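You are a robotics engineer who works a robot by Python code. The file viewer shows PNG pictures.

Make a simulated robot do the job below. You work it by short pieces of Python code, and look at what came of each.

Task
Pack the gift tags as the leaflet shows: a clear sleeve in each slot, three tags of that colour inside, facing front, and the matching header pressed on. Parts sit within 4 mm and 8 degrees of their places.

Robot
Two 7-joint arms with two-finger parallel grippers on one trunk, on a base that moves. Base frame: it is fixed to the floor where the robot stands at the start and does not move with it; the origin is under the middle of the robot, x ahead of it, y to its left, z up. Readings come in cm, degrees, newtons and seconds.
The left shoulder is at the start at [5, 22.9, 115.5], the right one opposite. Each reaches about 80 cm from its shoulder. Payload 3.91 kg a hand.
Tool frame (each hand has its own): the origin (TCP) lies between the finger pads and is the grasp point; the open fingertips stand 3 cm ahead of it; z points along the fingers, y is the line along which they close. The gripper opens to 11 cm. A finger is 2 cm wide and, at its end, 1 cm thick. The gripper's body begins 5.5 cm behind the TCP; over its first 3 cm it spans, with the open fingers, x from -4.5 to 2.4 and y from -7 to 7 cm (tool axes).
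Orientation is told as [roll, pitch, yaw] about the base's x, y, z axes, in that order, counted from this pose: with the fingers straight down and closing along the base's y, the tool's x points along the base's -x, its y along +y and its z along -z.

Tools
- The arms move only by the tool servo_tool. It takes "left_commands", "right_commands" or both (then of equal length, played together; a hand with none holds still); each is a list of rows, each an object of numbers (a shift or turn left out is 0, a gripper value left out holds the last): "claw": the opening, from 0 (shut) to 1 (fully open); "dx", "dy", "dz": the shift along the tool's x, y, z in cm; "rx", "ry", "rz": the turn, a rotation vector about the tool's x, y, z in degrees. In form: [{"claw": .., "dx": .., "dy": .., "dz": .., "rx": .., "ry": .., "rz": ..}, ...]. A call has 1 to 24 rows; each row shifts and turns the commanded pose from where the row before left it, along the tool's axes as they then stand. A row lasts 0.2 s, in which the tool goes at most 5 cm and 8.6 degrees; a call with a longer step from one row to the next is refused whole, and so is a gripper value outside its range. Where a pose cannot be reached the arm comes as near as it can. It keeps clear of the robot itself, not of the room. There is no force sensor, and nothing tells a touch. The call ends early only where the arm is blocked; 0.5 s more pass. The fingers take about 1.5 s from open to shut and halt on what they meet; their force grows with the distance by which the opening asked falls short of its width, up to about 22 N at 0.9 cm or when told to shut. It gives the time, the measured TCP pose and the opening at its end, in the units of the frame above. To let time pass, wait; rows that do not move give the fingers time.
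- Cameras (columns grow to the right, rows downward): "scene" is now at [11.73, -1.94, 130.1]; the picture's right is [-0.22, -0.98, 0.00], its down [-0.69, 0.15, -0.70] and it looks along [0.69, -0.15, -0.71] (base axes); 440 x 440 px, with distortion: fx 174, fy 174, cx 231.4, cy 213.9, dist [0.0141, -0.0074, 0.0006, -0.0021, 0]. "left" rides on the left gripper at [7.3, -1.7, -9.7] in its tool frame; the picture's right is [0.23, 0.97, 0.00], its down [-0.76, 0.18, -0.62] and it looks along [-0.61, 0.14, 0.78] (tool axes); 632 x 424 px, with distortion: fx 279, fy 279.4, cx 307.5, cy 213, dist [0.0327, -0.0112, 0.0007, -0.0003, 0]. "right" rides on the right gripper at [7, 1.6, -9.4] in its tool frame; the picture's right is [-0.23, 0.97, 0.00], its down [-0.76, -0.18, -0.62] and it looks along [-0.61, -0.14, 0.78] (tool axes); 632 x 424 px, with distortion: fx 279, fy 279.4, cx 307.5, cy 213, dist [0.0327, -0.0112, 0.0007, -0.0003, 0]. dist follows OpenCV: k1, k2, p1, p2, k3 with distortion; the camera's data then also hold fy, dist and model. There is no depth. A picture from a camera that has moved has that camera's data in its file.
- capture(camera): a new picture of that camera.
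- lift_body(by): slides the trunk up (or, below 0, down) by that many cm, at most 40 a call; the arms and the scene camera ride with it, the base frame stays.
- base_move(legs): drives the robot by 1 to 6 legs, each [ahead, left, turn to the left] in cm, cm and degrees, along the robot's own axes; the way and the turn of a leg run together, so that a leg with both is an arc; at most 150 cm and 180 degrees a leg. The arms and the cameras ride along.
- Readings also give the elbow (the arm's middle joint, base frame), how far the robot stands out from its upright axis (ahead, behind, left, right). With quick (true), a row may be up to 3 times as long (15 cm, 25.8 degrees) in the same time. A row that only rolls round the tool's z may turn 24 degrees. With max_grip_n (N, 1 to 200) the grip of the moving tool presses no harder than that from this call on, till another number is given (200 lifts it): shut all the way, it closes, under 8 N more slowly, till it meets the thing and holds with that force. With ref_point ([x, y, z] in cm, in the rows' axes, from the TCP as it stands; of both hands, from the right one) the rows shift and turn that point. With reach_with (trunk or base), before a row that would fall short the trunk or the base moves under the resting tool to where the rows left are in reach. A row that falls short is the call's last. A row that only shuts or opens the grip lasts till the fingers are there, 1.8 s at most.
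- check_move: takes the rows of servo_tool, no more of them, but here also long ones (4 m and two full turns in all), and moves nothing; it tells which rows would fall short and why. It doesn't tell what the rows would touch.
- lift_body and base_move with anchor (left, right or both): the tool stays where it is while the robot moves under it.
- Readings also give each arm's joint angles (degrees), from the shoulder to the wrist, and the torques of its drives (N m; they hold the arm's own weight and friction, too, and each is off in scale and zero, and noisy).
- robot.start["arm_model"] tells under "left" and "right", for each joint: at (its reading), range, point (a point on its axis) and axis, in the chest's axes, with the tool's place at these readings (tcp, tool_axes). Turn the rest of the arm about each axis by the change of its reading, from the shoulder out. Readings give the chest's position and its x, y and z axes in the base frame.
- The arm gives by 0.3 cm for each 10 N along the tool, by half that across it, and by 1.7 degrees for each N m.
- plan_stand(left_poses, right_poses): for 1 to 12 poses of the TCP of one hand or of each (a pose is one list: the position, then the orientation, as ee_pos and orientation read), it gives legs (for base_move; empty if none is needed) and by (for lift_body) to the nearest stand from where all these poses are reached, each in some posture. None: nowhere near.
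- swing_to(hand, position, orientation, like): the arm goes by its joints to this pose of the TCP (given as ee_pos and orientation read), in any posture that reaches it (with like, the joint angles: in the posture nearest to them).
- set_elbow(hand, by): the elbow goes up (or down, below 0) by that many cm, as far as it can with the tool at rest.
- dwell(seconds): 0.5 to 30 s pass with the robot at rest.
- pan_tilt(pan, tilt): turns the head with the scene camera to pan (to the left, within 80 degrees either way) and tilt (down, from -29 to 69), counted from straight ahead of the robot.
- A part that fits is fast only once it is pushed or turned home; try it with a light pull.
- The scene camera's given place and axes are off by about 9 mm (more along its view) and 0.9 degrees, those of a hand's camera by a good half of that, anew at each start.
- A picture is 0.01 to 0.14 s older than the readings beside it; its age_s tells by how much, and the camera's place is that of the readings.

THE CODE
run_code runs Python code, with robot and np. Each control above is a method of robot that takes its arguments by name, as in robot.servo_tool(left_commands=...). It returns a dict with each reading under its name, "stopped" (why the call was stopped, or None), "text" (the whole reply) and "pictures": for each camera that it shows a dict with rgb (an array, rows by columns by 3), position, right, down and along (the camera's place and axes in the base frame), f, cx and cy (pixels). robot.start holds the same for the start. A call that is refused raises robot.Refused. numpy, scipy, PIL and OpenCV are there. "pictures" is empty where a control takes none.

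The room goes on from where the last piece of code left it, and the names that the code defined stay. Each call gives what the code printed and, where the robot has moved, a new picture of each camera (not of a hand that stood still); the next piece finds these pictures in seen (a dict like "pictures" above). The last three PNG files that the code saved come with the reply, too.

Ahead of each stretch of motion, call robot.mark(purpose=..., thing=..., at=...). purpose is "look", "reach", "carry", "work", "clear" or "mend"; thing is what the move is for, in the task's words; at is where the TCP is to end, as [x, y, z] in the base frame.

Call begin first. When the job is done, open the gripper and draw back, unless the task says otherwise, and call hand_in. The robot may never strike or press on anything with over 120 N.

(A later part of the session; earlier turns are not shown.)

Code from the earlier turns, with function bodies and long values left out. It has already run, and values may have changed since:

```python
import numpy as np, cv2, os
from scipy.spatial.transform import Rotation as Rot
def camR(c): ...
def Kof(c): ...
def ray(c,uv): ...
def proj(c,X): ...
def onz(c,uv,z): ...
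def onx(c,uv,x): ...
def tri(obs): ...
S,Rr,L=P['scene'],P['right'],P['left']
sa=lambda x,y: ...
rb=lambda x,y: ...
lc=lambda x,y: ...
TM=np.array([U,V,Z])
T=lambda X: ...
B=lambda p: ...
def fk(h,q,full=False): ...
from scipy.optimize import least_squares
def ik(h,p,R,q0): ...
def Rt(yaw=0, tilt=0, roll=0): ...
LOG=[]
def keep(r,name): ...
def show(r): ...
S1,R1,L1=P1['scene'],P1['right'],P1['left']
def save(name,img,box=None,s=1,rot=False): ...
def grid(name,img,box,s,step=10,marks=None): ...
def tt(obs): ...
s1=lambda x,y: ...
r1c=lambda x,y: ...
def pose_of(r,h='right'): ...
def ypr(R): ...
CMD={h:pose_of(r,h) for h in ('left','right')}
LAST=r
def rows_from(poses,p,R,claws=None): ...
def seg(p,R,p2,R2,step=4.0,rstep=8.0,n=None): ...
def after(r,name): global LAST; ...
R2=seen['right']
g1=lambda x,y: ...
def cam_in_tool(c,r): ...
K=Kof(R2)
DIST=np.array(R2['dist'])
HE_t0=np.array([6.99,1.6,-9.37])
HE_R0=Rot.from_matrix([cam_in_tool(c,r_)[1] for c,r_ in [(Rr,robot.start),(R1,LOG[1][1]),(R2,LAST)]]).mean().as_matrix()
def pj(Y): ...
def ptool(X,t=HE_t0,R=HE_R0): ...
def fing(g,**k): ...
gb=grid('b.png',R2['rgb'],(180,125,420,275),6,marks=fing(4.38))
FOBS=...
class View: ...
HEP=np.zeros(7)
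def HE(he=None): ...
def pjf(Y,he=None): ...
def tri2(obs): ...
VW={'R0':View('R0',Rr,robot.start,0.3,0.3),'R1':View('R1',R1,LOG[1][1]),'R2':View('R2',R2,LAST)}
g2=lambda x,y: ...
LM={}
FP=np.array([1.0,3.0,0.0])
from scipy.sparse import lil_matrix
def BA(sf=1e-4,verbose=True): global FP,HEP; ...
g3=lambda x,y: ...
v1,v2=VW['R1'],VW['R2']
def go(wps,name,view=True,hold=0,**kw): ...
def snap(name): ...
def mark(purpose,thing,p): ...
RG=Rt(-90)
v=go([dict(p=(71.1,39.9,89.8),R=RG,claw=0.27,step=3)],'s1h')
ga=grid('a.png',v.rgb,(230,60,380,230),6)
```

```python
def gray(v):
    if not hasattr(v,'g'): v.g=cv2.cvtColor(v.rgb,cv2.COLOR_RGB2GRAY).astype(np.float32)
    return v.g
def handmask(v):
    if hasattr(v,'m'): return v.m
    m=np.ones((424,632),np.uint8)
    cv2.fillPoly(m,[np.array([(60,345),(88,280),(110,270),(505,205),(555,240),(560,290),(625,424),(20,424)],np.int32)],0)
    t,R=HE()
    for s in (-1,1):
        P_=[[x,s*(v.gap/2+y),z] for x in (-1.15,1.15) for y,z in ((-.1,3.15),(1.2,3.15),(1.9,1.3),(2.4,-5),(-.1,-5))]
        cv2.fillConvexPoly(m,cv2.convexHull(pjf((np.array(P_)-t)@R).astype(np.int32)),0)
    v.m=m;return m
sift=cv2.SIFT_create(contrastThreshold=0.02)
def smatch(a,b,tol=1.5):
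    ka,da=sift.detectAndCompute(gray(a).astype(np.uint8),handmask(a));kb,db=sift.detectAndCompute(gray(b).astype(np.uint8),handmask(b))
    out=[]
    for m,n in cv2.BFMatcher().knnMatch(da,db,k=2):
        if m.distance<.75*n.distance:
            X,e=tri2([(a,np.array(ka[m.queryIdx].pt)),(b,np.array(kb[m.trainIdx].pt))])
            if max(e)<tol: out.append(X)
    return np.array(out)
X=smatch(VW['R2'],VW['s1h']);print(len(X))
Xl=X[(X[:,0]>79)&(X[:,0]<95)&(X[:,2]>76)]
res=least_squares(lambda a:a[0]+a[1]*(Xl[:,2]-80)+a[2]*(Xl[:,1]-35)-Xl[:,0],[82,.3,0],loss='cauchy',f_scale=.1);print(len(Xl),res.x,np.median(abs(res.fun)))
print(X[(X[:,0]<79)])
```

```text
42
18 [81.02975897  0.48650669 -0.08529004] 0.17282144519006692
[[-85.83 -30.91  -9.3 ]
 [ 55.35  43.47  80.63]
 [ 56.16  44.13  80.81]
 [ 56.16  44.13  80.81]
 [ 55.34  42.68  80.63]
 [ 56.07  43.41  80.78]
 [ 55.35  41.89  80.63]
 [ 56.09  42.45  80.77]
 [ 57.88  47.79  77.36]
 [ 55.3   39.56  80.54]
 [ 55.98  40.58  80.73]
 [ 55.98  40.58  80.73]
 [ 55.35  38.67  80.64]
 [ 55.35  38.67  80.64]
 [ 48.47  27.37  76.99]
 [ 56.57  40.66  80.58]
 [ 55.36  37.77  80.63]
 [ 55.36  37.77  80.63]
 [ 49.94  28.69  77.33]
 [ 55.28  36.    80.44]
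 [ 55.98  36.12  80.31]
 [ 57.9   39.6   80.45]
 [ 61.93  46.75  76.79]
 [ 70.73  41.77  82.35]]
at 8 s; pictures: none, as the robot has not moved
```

```python
def basis(n):
    n=np.array(n,float);n/=np.linalg.norm(n);e1=np.array([0,1.,0])-n*n[1];e1/=np.linalg.norm(e1);return n,e1,np.cross(n,e1)
def patch(v,X,n,half,res):
    n,e1,e2=basis(n);k=int(round(half/res));a=np.arange(-k,k+1)*res
    G=X+a[None,:,None]*e1+a[:,None,None]*e2
    o,R=v.cam();Y=(G.reshape(-1,3)-o)@R
    if Y[:,2].min()<3: return None
    uv=pjf(Y).reshape(len(a),len(a),2).astype(np.float32)
    if uv.min()<1 or uv[...,0].max()>630 or uv[...,1].max()>422: return None
    if handmask(v)[uv[...,1].astype(int),uv[...,0].astype(int)].min()==0: return None
    return cv2.remap(gray(v),uv[...,0],uv[...,1],cv2.INTER_CUBIC)
def track(l,v,search=0.6,thr=0.85):
    ref=VW[l['ref']];n,e1,e2=basis(l['n']);X=ref.onplane(l['obs'][l['ref']],l['X'],n);res=0.03
    o,_=v.cam();d=o-X;cs=abs(np.dot(d,n))/np.linalg.norm(d)
    if cs<0.3: return None
    A=patch(ref,X,n,l.get('h',0.75),res);Bp=patch(v,X,n,l.get('h',0.75)+search,res)
    if A is None or Bp is None: return None
    da=np.linalg.norm(ref.cam()[0]-X)/279;db=np.linalg.norm(d)/279/np.sqrt(cs)
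    if db>da: A=cv2.GaussianBlur(A,(0,0),max(.3,0.6*np.sqrt(db*db-da*da)/res))
    else: Bp=cv2.GaussianBlur(Bp,(0,0),max(.3,0.6*np.sqrt(da*da-db*db)/res))
    M=cv2.matchTemplate(Bp,A,cv2.TM_CCOEFF_NORMED);j,i=np.unravel_index(M.argmax(),M.shape)
    if M.max()<thr or i in(0,M.shape[1]-1) or j in(0,M.shape[0]-1): return None
    g=np.array([M[j,i+1]-M[j,i-1],M[j+1,i]-M[j-1,i]])/2
    hxy=(M[j+1,i+1]+M[j-1,i-1]-M[j+1,i-1]-M[j-1,i+1])/4
    H=np.array([[M[j,i+1]+M[j,i-1]-2*M[j,i],hxy],[hxy,M[j+1,i]+M[j-1,i]-2*M[j,i]]])
    if np.linalg.eigvalsh(H).max()>-1e-3: return None
    s=-np.linalg.solve(H,g);c=(M.shape[0]-1)/2
    return v.proj(X+(i+s[0]-c)*res*e1+(j+s[1]-c)*res*e2)[0]
def seed(v,X0,n,inside,N=40,mind=10,h=0.75):
    pts=cv2.goodFeaturesToTrack(gray(v),600,0.02,mind,mask=handmask(v),blockSize=7)[:,0];k=0
    for uv in pts:
        X=v.onplane(uv,X0,np.array(n,float))
        if inside(X) and patch(v,X,n,h,.03) is not None and all(np.linalg.norm(X-l['X'])>0.7 for l in LM.values() if 'ref' in l):
            LM['%s_%d'%(v.name,len(LM))]=dict(X=X,obs={v.name:uv.astype(float)},ref=v.name,n=n,s=0.35,h=h);k+=1
            if k>=N: break
    return k
def trackall(names,search=0.6):
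    for nm in names:
        for l in LM.values():
            if 'ref' in l and l['ref']!=nm:
                u=track(l,VW[nm],search)
                if u is not None: l['obs'][nm]=u
                else: l['obs'].pop(nm,None)
NL=[1,0.0,-0.45];XL=[81.0,35,80]
onrack=lambda X:55<X[0]<57.6 and 10<X[1]<45.5
onleaf=lambda X:77<X[2]<100 and 6<X[1]<46
v=VW['s1h']
print(seed(v,[0,0,80.8],[0,0,1],onrack,mind=12,h=0.6),seed(v,XL,NL,onleaf,mind=14),seed(VW['R1'],[0,0,81],[0,0,1],onrack,mind=6,h=0.7),seed(VW['R2'],XL,NL,onleaf,mind=10))
FOBS+=[(2.97,-1,1,ga(258,603)),(2.97,-1,-1,ga(317,775)),(2.97,1,1,ga(597,528))]
trackall(list(VW),0.9);BA()
Xl=np.array([l['X'] for l in LM.values() if 'ref' in l and l['n'][0]==1 and len(l['obs'])>1])
res=least_squares(lambda a:a[0]+a[1]*(Xl[:,2]-80)+a[2]*(Xl[:,1]-35)-Xl[:,0],[82,.3,0],loss='cauchy',f_scale=.1);print(len(Xl),res.x,np.median(abs(res.fun)))
for l in LM.values():
    if 'ref' in l and l['n'][0]==1: l['n']=[1,-res.x[2],-res.x[1]]
trackall(list(VW),0.5);BA()
print(np.array([l['X'] for l in LM.values() if l.get('n',[0])[0]==0 and len(l['obs'])>1]).round(2))
```

```text
14 40 17 40
HE [ 0.697  0.161 -1.499 -0.703 -0.037 -0.235 -0.   ] FP [0.963 3.022 0.078] 
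 sd [0.063 0.036 0.121 0.108 0.144 0.144 0.    0.014 0.1   0.02 ]
 finger res [-0.4 -0.6  0.   0.4  0.3 -0.3  0.   0.   0.4  0.3  0.4 -0.4 -0.2  0.2
  0.1 -0.  -0.1 -0.1 -0.6  0.5]
  R0 19 rms 0.2 [-0.    0.01  0.03  0.06 -0.   -0.02]
  R1 56 rms 0.1 [ 0.    0.    0.01  0.01 -0.02 -0.  ]
  R2 66 rms 0.07 [ 0.03  0.04 -0.01  0.09 -0.13 -0.04]
  s1h 57 rms 0.04 [-0.03 -0.04  0.01 -0.06  0.12  0.05]
46 [ 8.04073737e+01  5.71367998e-01 -4.79542770e-03] 0.030658653635825317
HE [ 0.698  0.161 -1.498 -0.699 -0.043 -0.238 -0.   ] FP [0.963 3.022 0.078] 
 sd [0.062 0.036 0.121 0.108 0.142 0.143 0.    0.014 0.1   0.02 ]
 finger res [-0.4 -0.6  0.   0.4  0.3 -0.3  0.   0.   0.4  0.3  0.4 -0.4 -0.2  0.2
  0.1 -0.  -0.1 -0.1 -0.6  0.5]
  R0 21 rms 0.2 [-0.    0.02  0.03  0.06 -0.   -0.03]
  R1 59 rms 0.1 [ 0.    0.    0.01  0.01 -0.02 -0.01]
  R2 67 rms 0.07 [ 0.03  0.04 -0.01  0.08 -0.13 -0.03]
  s1h 58 rms 0.04 [-0.03 -0.04  0.01 -0.06  0.13  0.05]
[[55.31 45.25 81.05]
 [57.17 45.26 81.09]
 [57.19 37.71 81.12]
 [55.34 37.69 81.1 ]
 [55.35 36.77 81.05]
 [57.23 36.78 81.12]
 [61.1  46.23 81.06]
 [56.27 41.36 81.07]
 [56.38 42.24 81.1 ]
 [56.11 39.64 81.08]
 [56.05 38.69 81.07]
 [56.23 43.57 81.09]
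 [56.36 44.47 81.1 ]
 [56.18 33.23 81.06]
 [56.21 31.32 81.06]
 [56.37 35.51 81.07]
 [56.61 40.69 81.09]
 [55.45 45.16 81.12]
 [57.03 37.85 81.07]
 [55.46 36.61 81.05]
 [57.04 45.19 81.09]
 [56.78 42.75 81.08]
 [56.32 34.32 81.07]
 [55.64 40.35 81.09]
 [56.36 32.13 81.06]]
at 8 s; pictures: none, as the robot has not moved
```

```python
v3=VW['s1h'];g4=lambda x,y:(230+(x+.5)/6-.5,60+(y+.5)/6-.5)
A=lambda *a:np.array(a,float)
print('NL',tri2([(v3,g4(349,298)),(v2,g3(251,358)),(v1,g1(1046,785))]))
print('NR',tri2([(v3,g4(444,280)),(v2,g3(335,337))]))
print('FR',tri2([(v3,g4(528,661)),(v2,g3(398,712))]))
print('FL',tri2([(v3,g4(452,680)),(v2,g3(325,727)),(v1,g1(912,760))]))
print('collar far top',v3.on(g4(462,722),1,37.75).round(2),v3.on(g4(522,708),1,37.75).round(2),'near',v3.on(g4(372,365),1,42.15).round(2),v3.on(g4(437,350),1,42.15).round(2))
print('body foot',v3.on(g4(368,207),1,42.15).round(2),v3.on(g4(432,192),1,42.15).round(2))
print('stand',tri2([(v3,g4(233,85)),(v2,g3(127,168)),(v1,g1(1074,712))]))
def rect(c,du,dv,z): return [[c[0]+a*du/2,c[1]+b*dv/2,z] for a,b in((-1,-1),(-1,1),(1,1),(1,-1))]
gs=grid('b.png',v3.rgb,(90,100,220,260),6)
```

```text
NL (array([70.73, 42.29, 83.57]), [0.4, 0.4, 1.1])
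NR (array([71.67, 42.21, 83.38]), [0.0, 0.1])
FR (array([71.63, 37.71, 83.33]), [0.4, 0.6])
FL (array([70.73, 37.75, 83.46]), [0.4, 0.2, 0.6])
collar far top [70.81 37.75 84.4 ] [71.5  37.75 84.37] near [70.96 42.15 85.09] [71.58 42.15 85.1 ]
body foot [70.74 42.15 79.97] [71.51 42.15 80.01]
stand (array([69.64, 43.75, 80.07]), [0.3, 0.2, 0.5])
at 8 s; pictures: b.png
```

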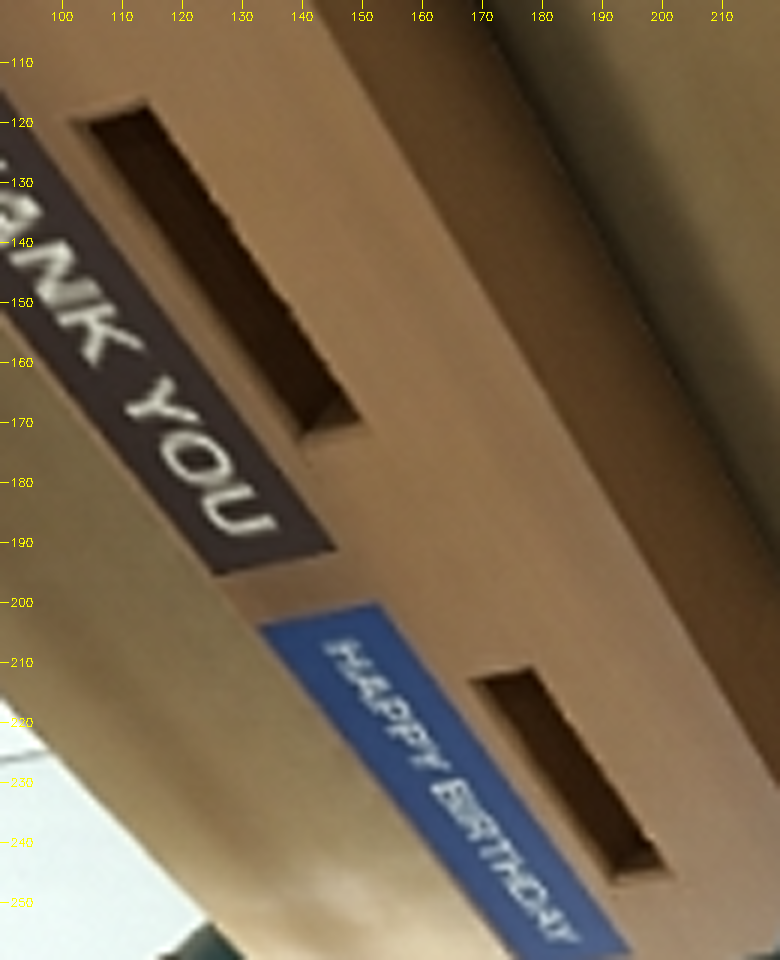

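```python
ZR=81.08
for uv in [(62,120),(148,98),(368,425),(292,443),(462,681),(533,665),(674,875),(610,888)]: print(v3.on(gs(*uv),2,ZR).round(2))
for uv in [(238,141),(564,210),(872,270),(1168,327)]: print(v1.on(g1(*uv),2,ZR).round(2))
for uv in [(83,66),(388,129),(426,137),(713,195),(747,203),(1020,258),(1053,263),(1313,314)]: print('label back corner',v1.on(g1(*uv),2,ZR).round(2))
SL1=A(71.18,40.0)
mark('reach','first clear sleeve',(71.18,40.0,85.0))
v=go([dict(p=(71.16,40.0,85.05),step=2.5,claw=0.2)],'s1d')
ga=grid('a.png',v.rgb,(230,90,380,250),6)
```

```text
[57.59 43.72 81.08]
[58.69 43.73 81.08]
[58.69 39.37 81.08]
[57.58 39.35 81.08]
[57.6  35.22 81.08]
[58.74 35.25 81.08]
[58.76 30.79 81.08]
[57.63 30.76 81.08]
[58.21 15.97 81.08]
[58.22 24.46 81.08]
[58.15 32.94 81.08]
[58.1  41.49 81.08]
label back corner [57.34 12.17 81.08]
label back corner [57.27 19.74 81.08]
label back corner [57.27 20.72 81.08]
label back corner [57.2  28.29 81.08]
label back corner [57.22 29.22 81.08]
label back corner [57.2  36.82 81.08]
label back corner [57.16 37.75 81.08]
label back corner [57.13 45.33 81.08]
s1d t 9.1 stopped None | pos [71.17 39.95 84.89] ori [  0.   -0.2 -90.1] gap 2.19 | err [ 0.01 -0.05 -0.16] [-0.2  0.  -0.1]
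   q [83.6, 2.1, -104.3, 51.9, -86.1, 74.8, -16.7] elbow [ 61.    12.79 111.99] chest z 115.71 tq [16.46, 0.88, 5.14, -1.46, -0.13, -0.16, -0.09]
at 9 s; pictures: scene, right, a.png
```

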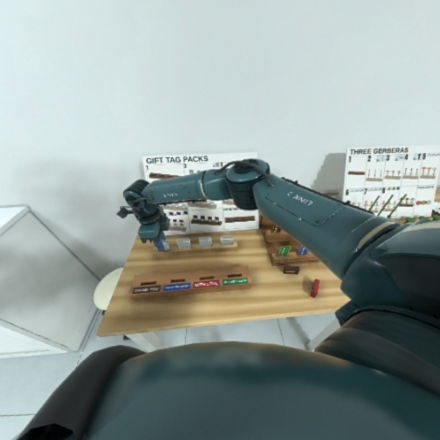

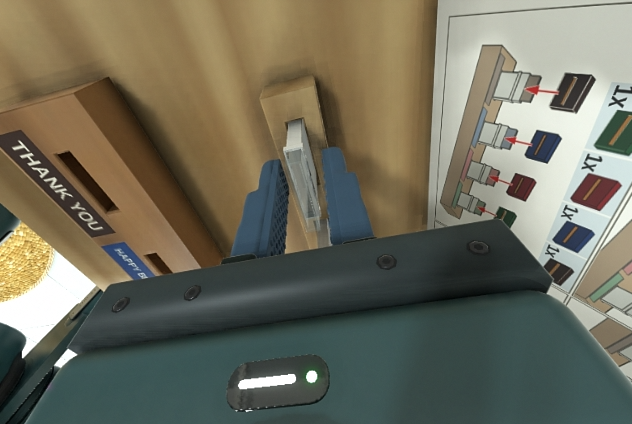

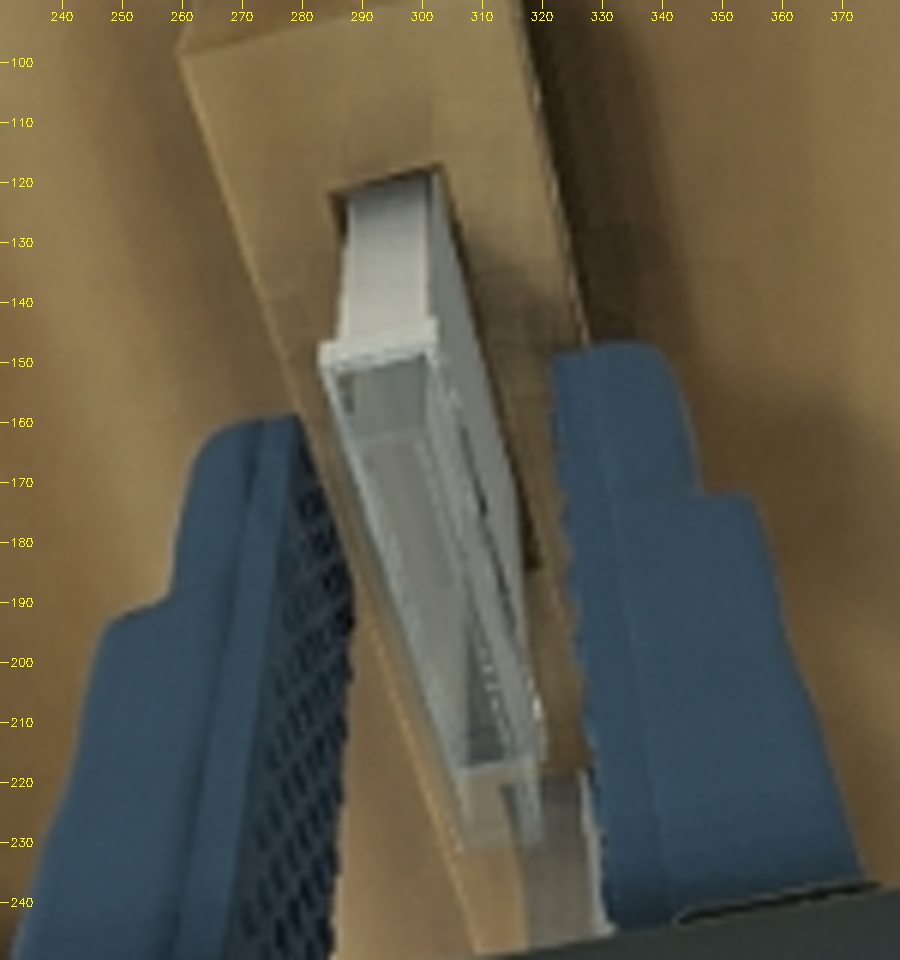

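```python
g5=ga
def grip(c,name,view=True,**kw):
    r=robot.servo_tool(right_commands=[{'claw':float(c)}],**kw);after(r,name)
    if view: return snap(name)
SLOT=[A(58.13,41.52),A(58.17,33.0),A(58.22,24.5),A(58.26,15.98)]
v=grip(0,'s1g',max_grip_n=16)
mark('carry','first clear sleeve',(*SLOT[0],89.0))
v=go([dict(p=(71.16,40.0,87.6),step=1.5),dict(p=(69.5,40.2,89.6),step=3),dict(p=(60,41.3,89.8),step=3.5),dict(p=(*SLOT[0],89.2),step=2)],'s1p')
ga=grid('a.png',VW['s1g'].rgb,(230,90,380,250),6)
gb=grid('b.png',v.rgb,(230,60,380,250),6)
```

```text
s1g t 10.0 stopped None | pos [71.18 39.95 84.88] ori [  0.   -0.2 -90.1] gap 0.86 | err [ 0.02 -0.05 -0.17] [-0.2  0.  -0.1]
   q [83.6, 2.1, -104.4, 52.0, -86.2, 74.8, -16.7] elbow [ 60.6   12.7  111.67] chest z 115.71 tq [16.64, 0.23, 5.24, -1.44, -0.01, -0.1, -0.1]
s1p t 11.9 stopped None | pos [58.23 41.45 88.96] ori [  0.3  -0.2 -90.1] gap 0.86 | err [ 0.1  -0.07 -0.24] [-0.2 -0.3 -0.1]
   q [89.6, 2.9, -103.8, 80.3, -88.1, 76.6, 10.3] elbow [ 61.17  12.53 114.62] chest z 115.71 tq [14.01, -0.17, 6.61, -1.52, 0.07, -0.05, -0.18]
at 12 s; pictures: scene, right, a.png, b.png
```

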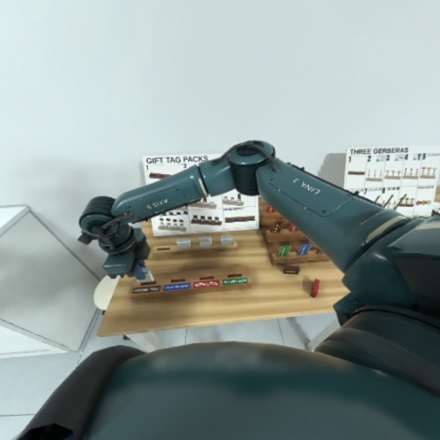

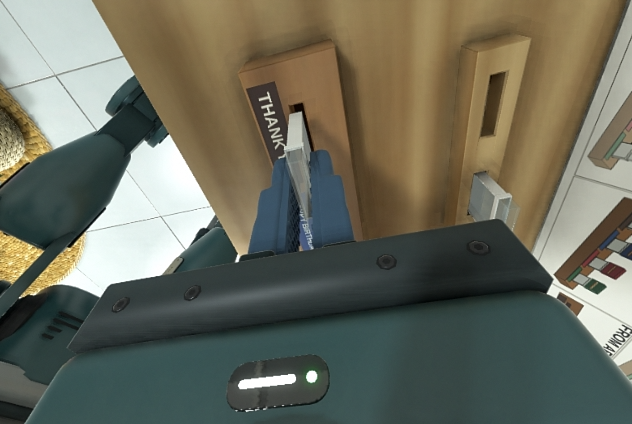

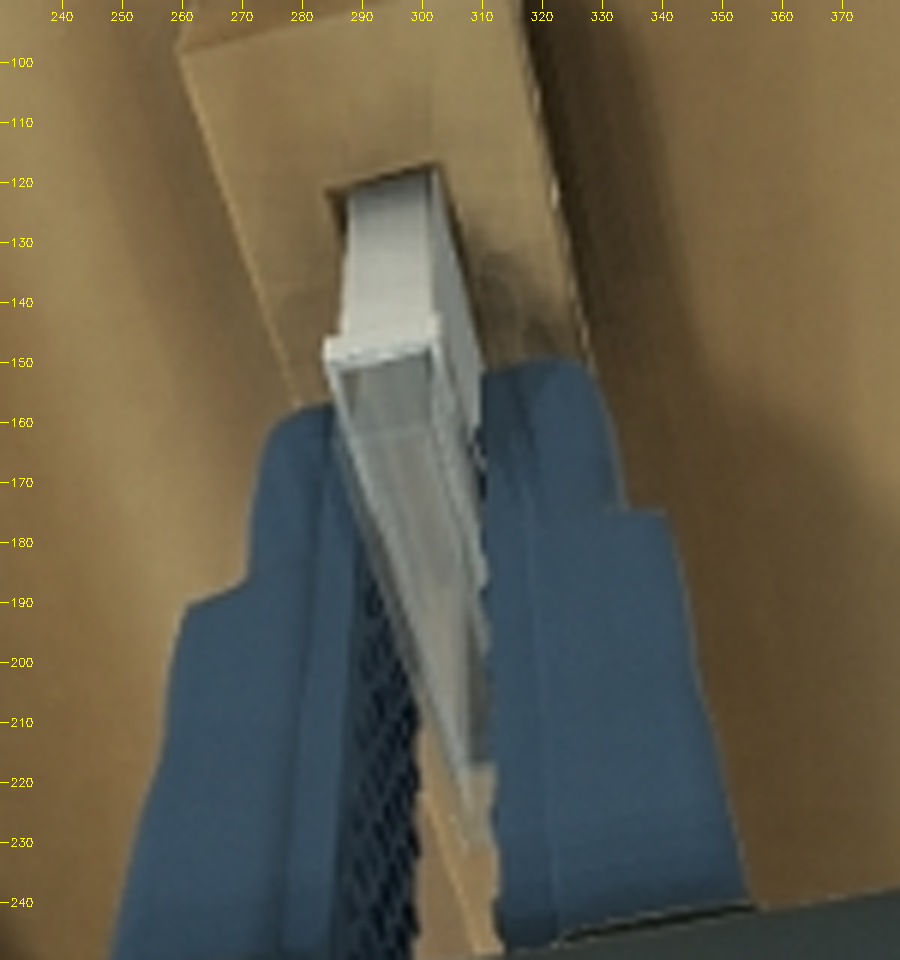

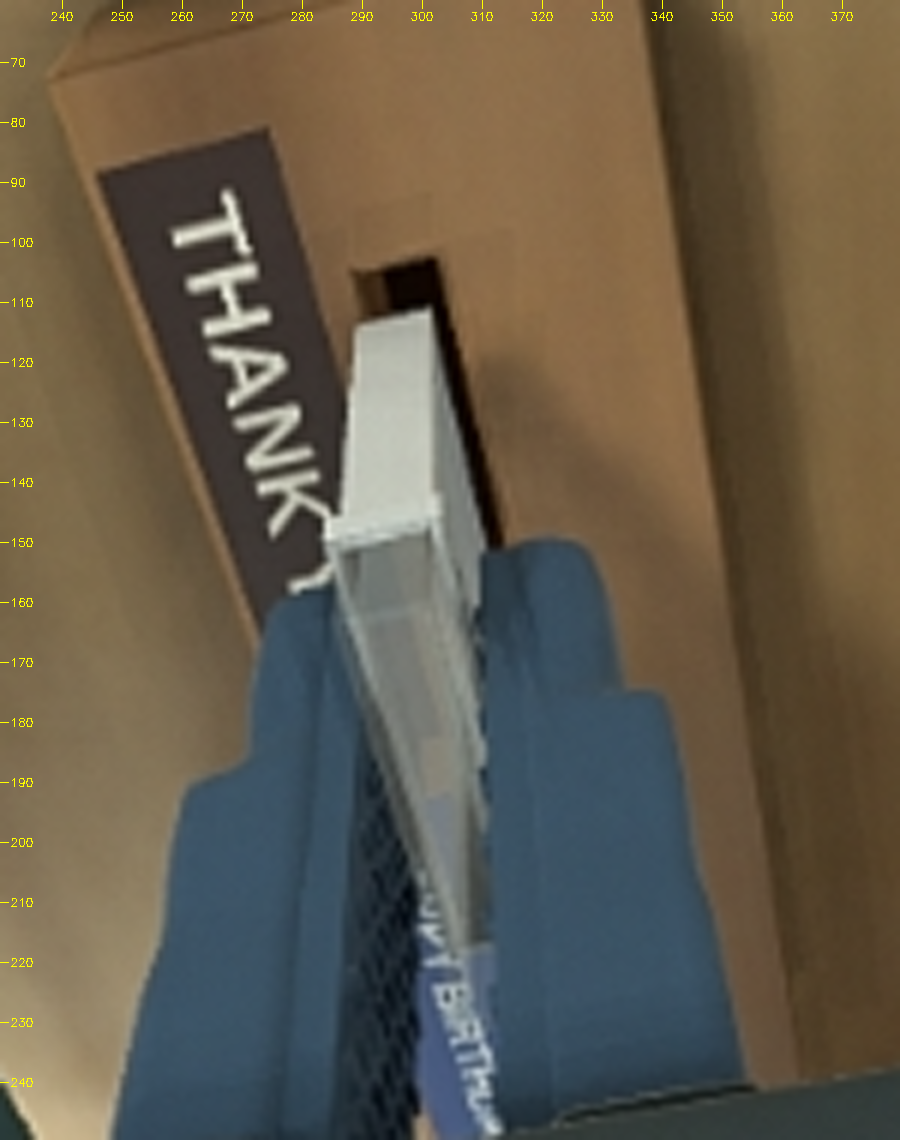

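```python
g6=gb;vp=VW['s1p'];vd=VW['s1d']
FOBS+=[(2.19,-1,1,g5(298,413)),(2.19,-1,-1,g5(355,590)),(2.19,1,1,g5(551,353))]
trackall(['s1d','s1g','s1p'],0.5);BA()
print('NL',tri2([(v3,g4(349,298)),(vd,g5(319,364)),(v2,g3(251,358))]),'NR',tri2([(v3,g4(444,283)),(vd,g5(438,337))]))
print('FL',tri2([(v3,g4(452,680)),(vd,g5(455,772)),(v2,g3(325,727))]),'FR',tri2([(v3,g4(528,661)),(vd,g5(547,752))]))
print('collar',tri2([(v3,g4(372,365)),(vd,g5(358,442))]),tri2([(v3,g4(462,722)),(vd,g5(462,853))]))
print('collar on v', vd.on(g5(358,442),1,42.18).round(2),vd.on(g5(462,853),1,37.78).round(2))
def intool(v,uv,ax,val):
    t,R=HE();o,d=v.ray(uv);p,Rt_=v.tool();o=Rt_.T@(o-p);d=Rt_.T@d;return o+d*(val-o[ax])/d[ax]
print('tool at grip',vd.tool()[0].round(2),ypr(vd.tool()[1]),'now',vp.tool()[0].round(2),ypr(vp.tool()[1]))
for uv in [(356,321),(431,307),(341,520),(435,500)]: print(intool(vp,g6(*uv),0,2.22).round(2))
for uv in [(349,270),(438,257)]: print('slot',vp.on(g6(*uv),2,ZR).round(2))
for uv in [(97,173),(268,127)]: print('label',vp.on(g6(*uv),2,ZR).round(2))
print(np.median([l['X'][2] for l in LM.values() if l.get('n',[1])[0]==0 and len(l['obs'])>2]))
```

```text
HE [ 0.715  0.162 -1.487 -0.704 -0.121 -0.223 -0.   ] FP [0.971 3.022 0.08 ] 
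 sd [0.054 0.032 0.117 0.098 0.124 0.128 0.    0.012 0.1   0.016]
 finger res [-0.5 -0.7  0.1  0.5  0.4 -0.5  0.1  0.1  0.3  0.1  0.4 -0.3 -0.2 -0.
 -0.  -0.1 -0.  -0.  -0.6  0.3  0.1  0.1 -0.  -0.5 -0.   1. ]
  R0 21 rms 0.2 [ 0.    0.07  0.02  0.05  0.   -0.04]
  R1 59 rms 0.11 [ 0.    0.01 -0.01  0.01 -0.02  0.01]
  R2 67 rms 0.07 [ 0.03  0.04  0.01  0.09 -0.16 -0.05]
  s1h 58 rms 0.04 [-0.03 -0.06  0.05 -0.04  0.1   0.04]
  s1d 26 rms 0.03 [ 0.01  0.02 -0.03 -0.02  0.03  0.02]
  s1g 26 rms 0.02 [-0.01 -0.01 -0.03 -0.01 -0.01 -0.01]
  s1p 5 rms 0.04 [-0.01 -0.    0.01 -0.    0.01  0.  ]
NL (array([70.77, 42.43, 84.16]), [0.8, 0.4, 0.7]) NR (array([71.69, 42.37, 84.05]), [0.4, 0.3])
FL (array([70.72, 37.71, 83.44]), [0.3, 0.1, 0.4]) FR (array([71.63, 37.73, 83.41]), [0.1, 0.1])
collar (array([70.92, 41.89, 84.48]), [0.7, 0.5]) (array([70.87, 38.06, 84.98]), [0.2, 0.2])
collar on v [71.05 42.18 85.06] [70.8  37.78 84.67]
tool at grip [71.2  39.98 84.91] [-7.000e-02 -2.000e-01 -9.006e+01] now [58.17 41.52 89.01] [  0.22  -0.19 -90.12]
[ 2.22 -0.42  6.17]
[2.22 0.36 6.06]
[ 2.22 -0.36  1.57]
[2.22 0.41 1.55]
slot [57.63 43.7  81.08]
slot [58.61 43.61 81.08]
label [55.32 45.24 81.08]
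label [57.2  45.27 81.08]
81.14810331721402
at 12 s; pictures: none, as the robot has not moved
```

```python
mark('carry','first clear sleeve',(*SLOT[0],85.3))
v=go([dict(p=(58.11,41.52,87.4),step=1.0),dict(p=(58.11,41.52,85.45),step=0.7)],'s1i')
gb=grid('b.png',v.rgb,(230,80,380,250),6)
```

```text
s1i t 13.5 stopped None | pos [58.1  41.41 86.06] ori [  0.3   0.  -90.1] gap 0.91 | err [-0.01 -0.11  0.61] [-0.  -0.3 -0.1]
   q [86.6, 2.5, -105.8, 78.9, -90.6, 73.8, 10.1] elbow [ 61.07  12.61 113.46] chest z 115.68 tq [9.55, -1.21, 3.77, -1.88, -0.35, -1.37, -0.11]
at 14 s; pictures: scene, right, b.png
```

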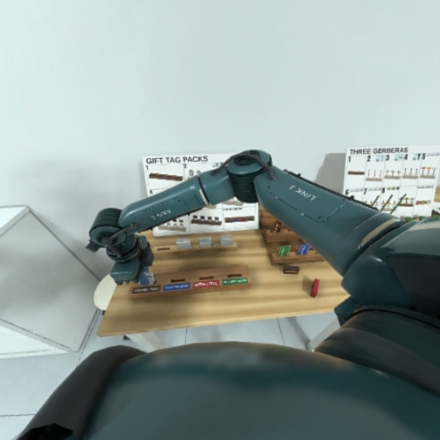

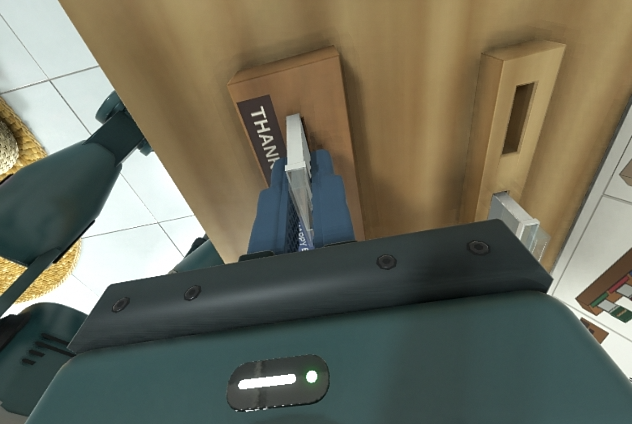

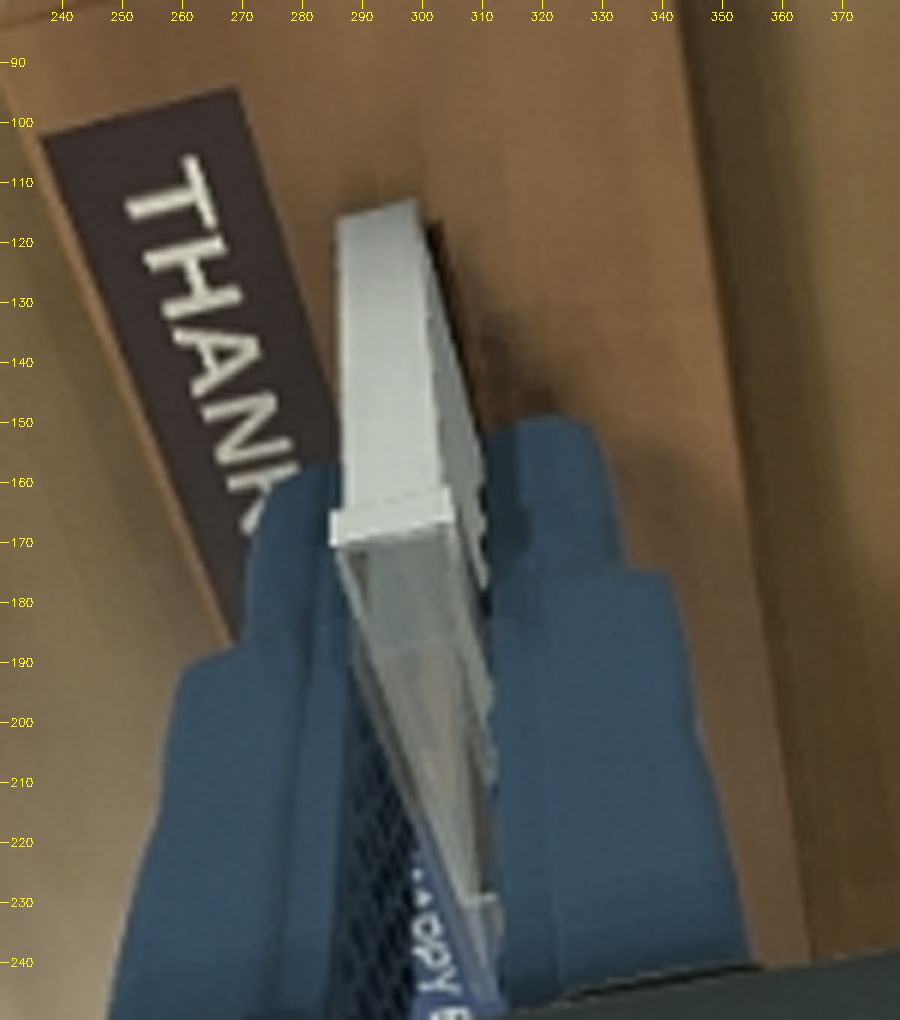

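```python
g7=gb;vi=VW['s1i']
trackall(['s1i'],0.5);BA(verbose=False)
print(vi.tool()[0].round(2),ypr(vi.tool()[1]),vi.d.round(2),sum('s1i' in l['obs'] for l in LM.values()))
for uv in [(40,135),(237,87)]: print('label',vi.on(g7(*uv),2,ZR).round(2))
for uv in [(337,217),(416,199),(442,223)]: print('corner on rack',vi.on(g7(*uv),2,ZR).round(2))
for nm,v_,g,pts in [('before',vp,g6,[(356,321),(431,307),(326,543),(442,520)]),('after',vi,g7,[(337,217),(416,199),(331,548),(455,523)])]:
    for uv,y in zip(pts,(-.39,.39,-.46,.46)): print(nm,intool(v_,g(*uv),1,y).round(2), intool(v_,g(*uv),0,2.25).round(2))
def enh(v,box,s,lo,hi,name,marks=None):
    im=np.clip((v.rgb.astype(float)-lo)/(hi-lo),0,1);return grid(name,(im*255).astype(np.uint8),box,s,marks=marks)
e1=enh(v3,(90,100,170,190),10,20,150,'a.png')
e2=enh(v1,(205,10,325,60),10,0,140,'b.png')
e3=enh(vd,(40,135,135,230),10,10,150,'c.png')
```

```text
[58.2  41.42 86.05] [ 3.300e-01  9.000e-02 -9.012e+01] [ 0.01 -0.01  0.   -0.   -0.   -0.  ] 4
label [55.33 45.26 81.08]
label [57.2  45.26 81.08]
corner on rack [57.75 43.94 81.08]
corner on rack [58.52 43.93 81.08]
corner on rack [58.7  43.65 81.08]
before [ 2.29 -0.39  5.95] [ 2.25 -0.41  6.08]
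before [2.33 0.39 5.71] [2.25 0.37 5.97]
before [ 2.22 -0.46  1.2 ] [ 2.25 -0.45  1.14]
before [2.19 0.46 1.24] [2.25 0.48 1.1 ]
after [ 2.71 -0.39  4.35] [ 2.25 -0.59  5.74]
after [2.86 0.39 3.88] [2.25 0.22 5.73]
after [ 1.84 -0.46 -0.08] [ 2.25 -0.31 -0.83]
after [1.78 0.46 0.02] [ 2.25  0.56 -0.84]
at 14 s; pictures: a.png, b.png, c.png
```

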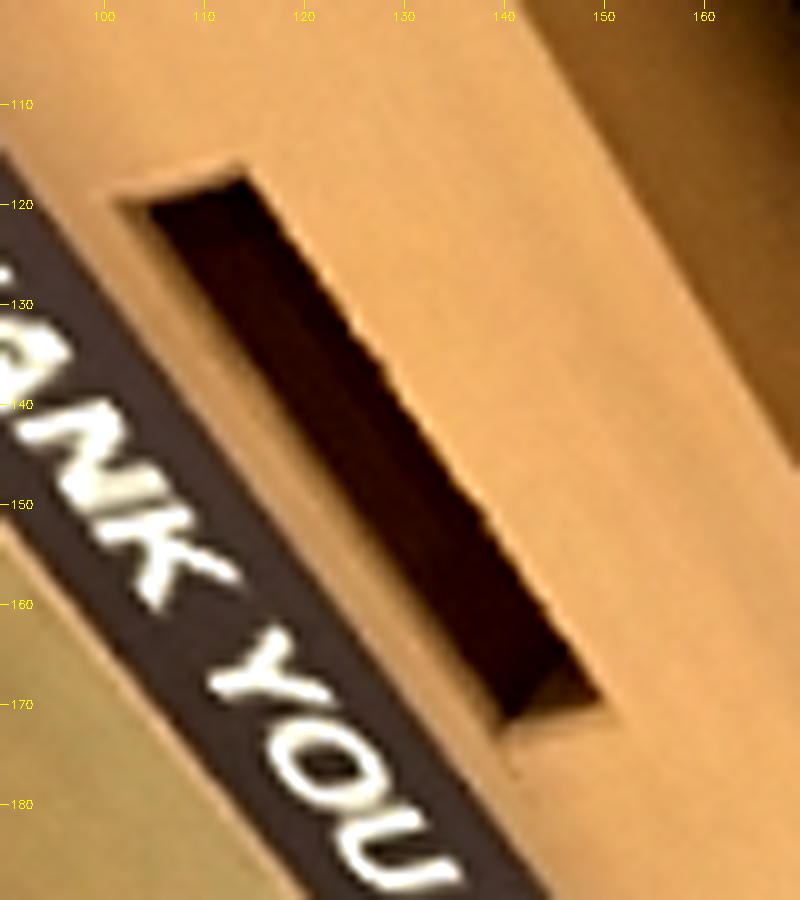

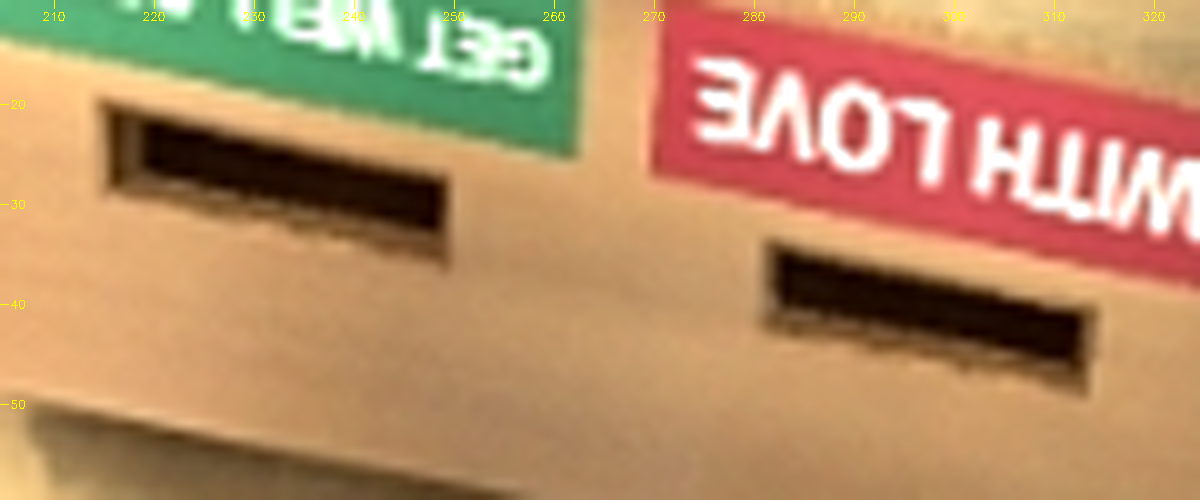

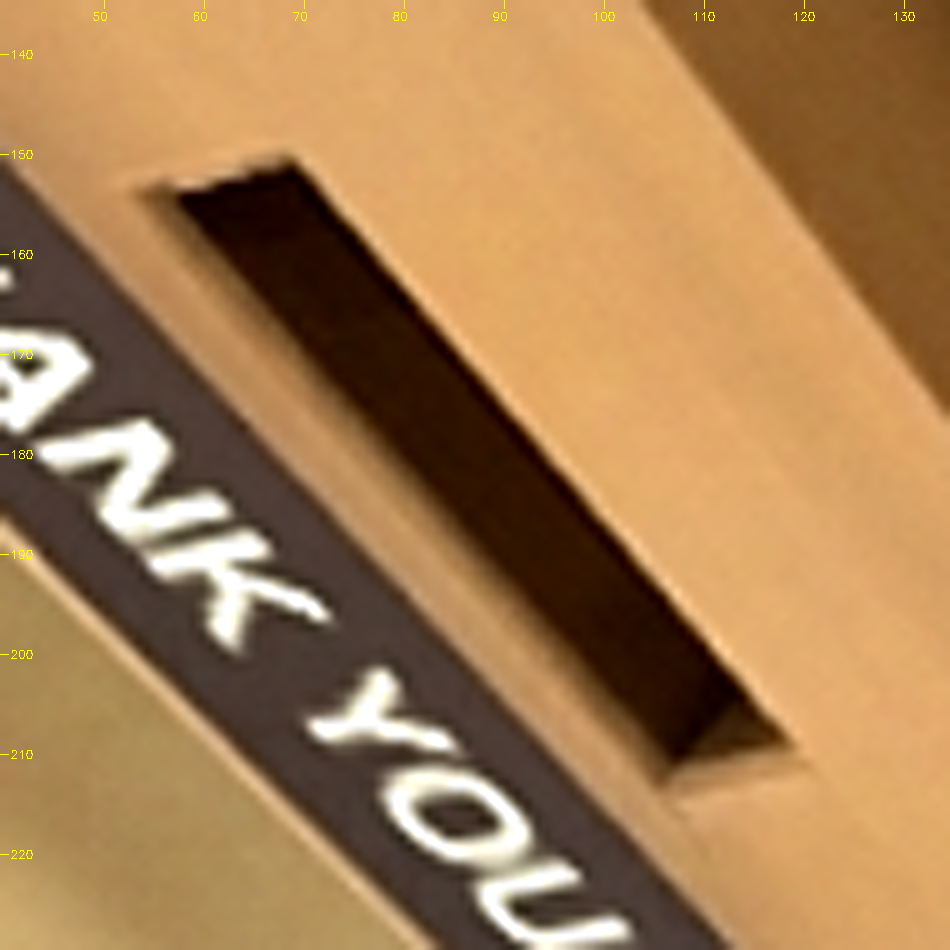

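```python
print([vd.on(e3(*uv),2,ZR).round(2) for uv in [(130,190),(297,152),(680,812),(815,775)]])
print([v1.on(e2(*uv),2,ZR).round(2) for uv in [(98,98),(452,173),(450,270),(105,190),(763,238),(1100,306),(1087,396),(760,328)]])
e1=enh(vp,(455,155,535,235),12,20,220,'a.png')
e2=enh(vi,(475,180,555,260),12,20,220,'b.png')
e3=enh(v3,(295,170,355,250),12,20,220,'c.png')
```

```text
[array([57.63, 43.7 , 81.08]), array([58.68, 43.69, 81.08]), array([57.61, 39.08, 81.08]), array([58.65, 39.16, 81.08])]
[array([57.75, 13.78, 81.08]), array([57.74, 18.21, 81.08]), array([58.8 , 18.23, 81.08]), array([58.72, 13.84, 81.08]), array([57.73, 22.22, 81.08]), array([57.7 , 26.7 , 81.08]), array([58.73, 26.72, 81.08]), array([58.73, 22.3 , 81.08])]
at 14 s; pictures: a.png, b.png, c.png
```

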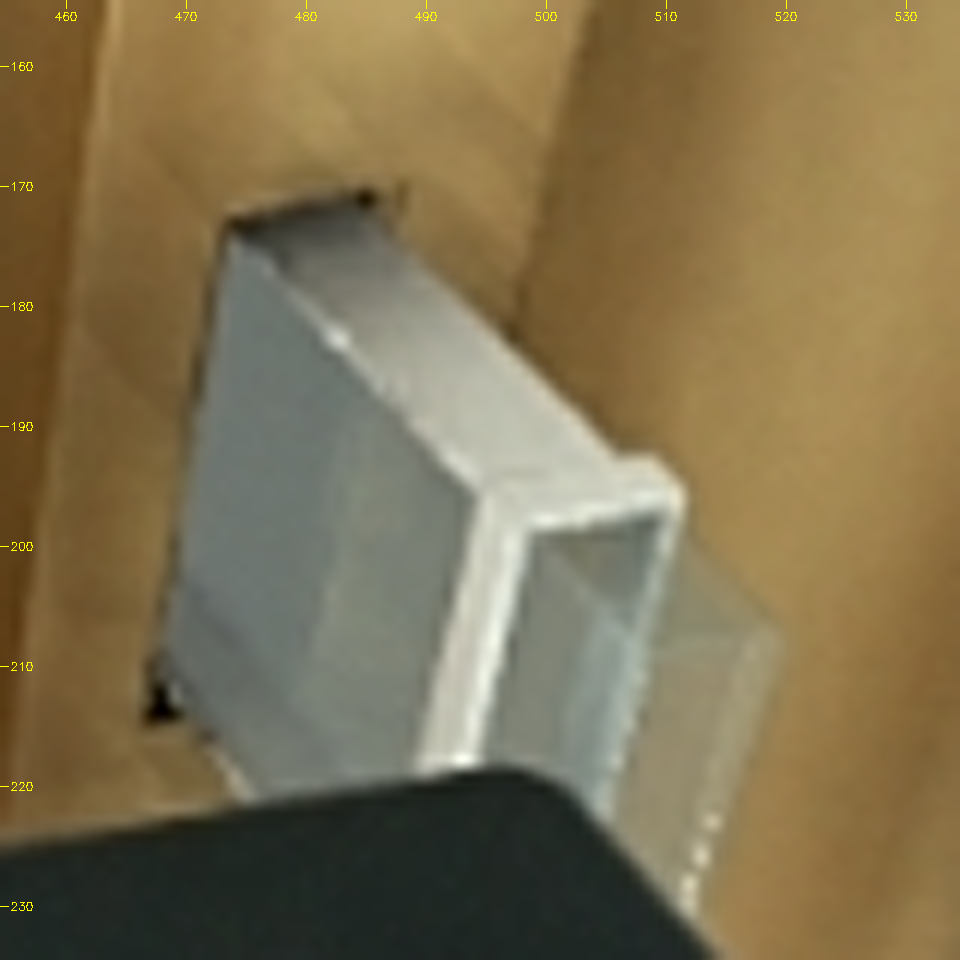

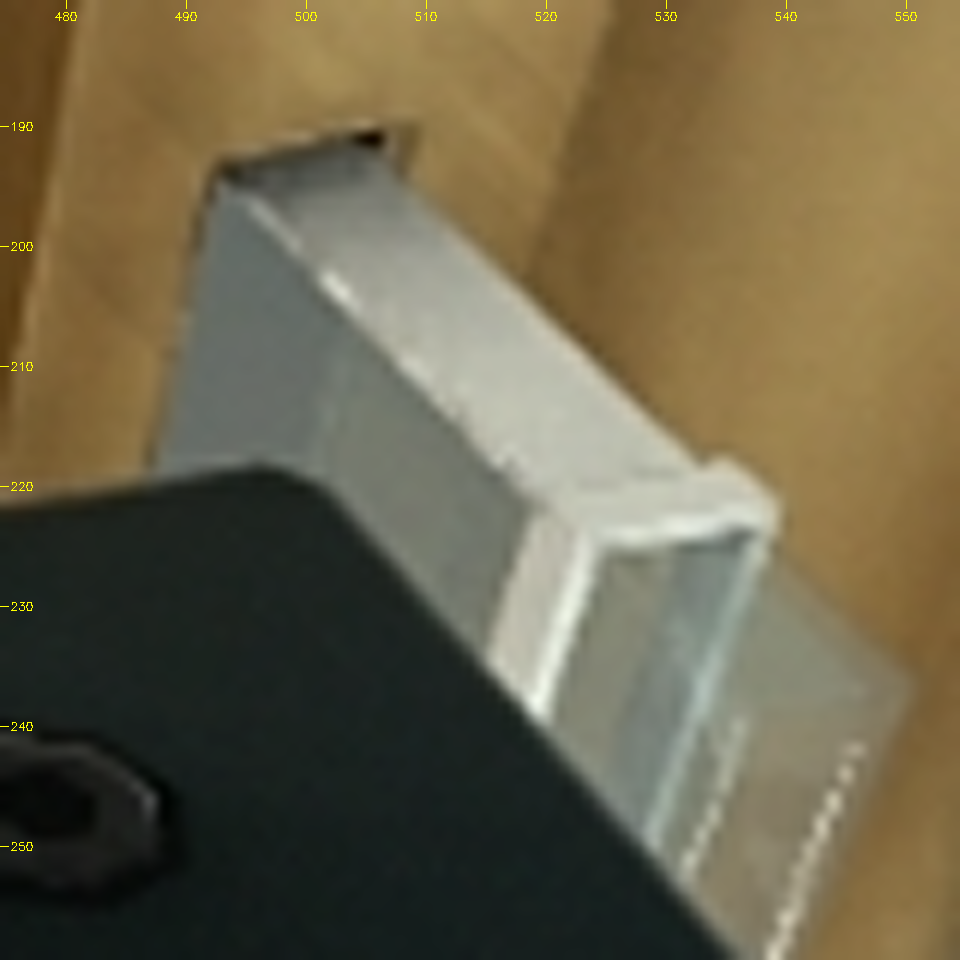

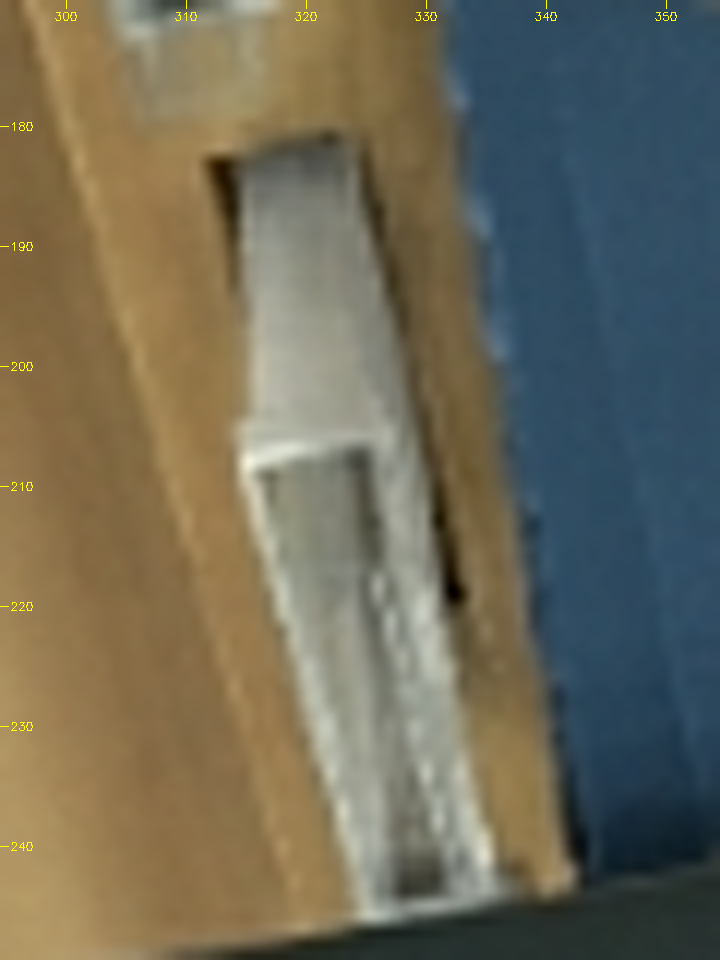

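```python
print('bead top NB',tri2([(vp,e1(686,493)),(vi,e2(780,510)),(v3,e3(392,432))]))
print('bead top NF',tri2([(vp,e1(503,518)),(vi,e2(582,533)),(v3,e3(238,462))]))
print('bead bot NF',tri2([(vp,e1(478,482)),(vi,e2(535,497)),(v3,e3(240,425))]))
print('bead bot NB',tri2([(vp,e1(650,455)),(vi,e2(727,456)),(v3,e3(388,400))]))
print('collar NB',tri2([(vp,e1(785,628)),(vi,e2(915,680)),(v3,e3(397,565))]))
e4=enh(vd,(272,110,332,240),8,20,220,'a.png')
e5=enh(vp,(272,95,332,240),8,20,220,'b.png')
e6=enh(vi,(272,105,332,255),8,20,220,'c.png')
```

```text
bead top NB (array([71.72, 34.64, 83.64]), [0.0, 0.0, 0.0])
bead top NF (array([70.73, 34.71, 83.66]), [0.5, 0.5, 0.6])
bead bot NF (array([70.75, 34.68, 83.28]), [0.4, 0.2, 0.2])
bead bot NB (array([71.73, 34.64, 83.23]), [0.3, 0.4, 0.5])
collar NB (array([71.65, 34.52, 84.79]), [0.2, 0.1, 0.1])
at 14 s; pictures: a.png, b.png, c.png
```

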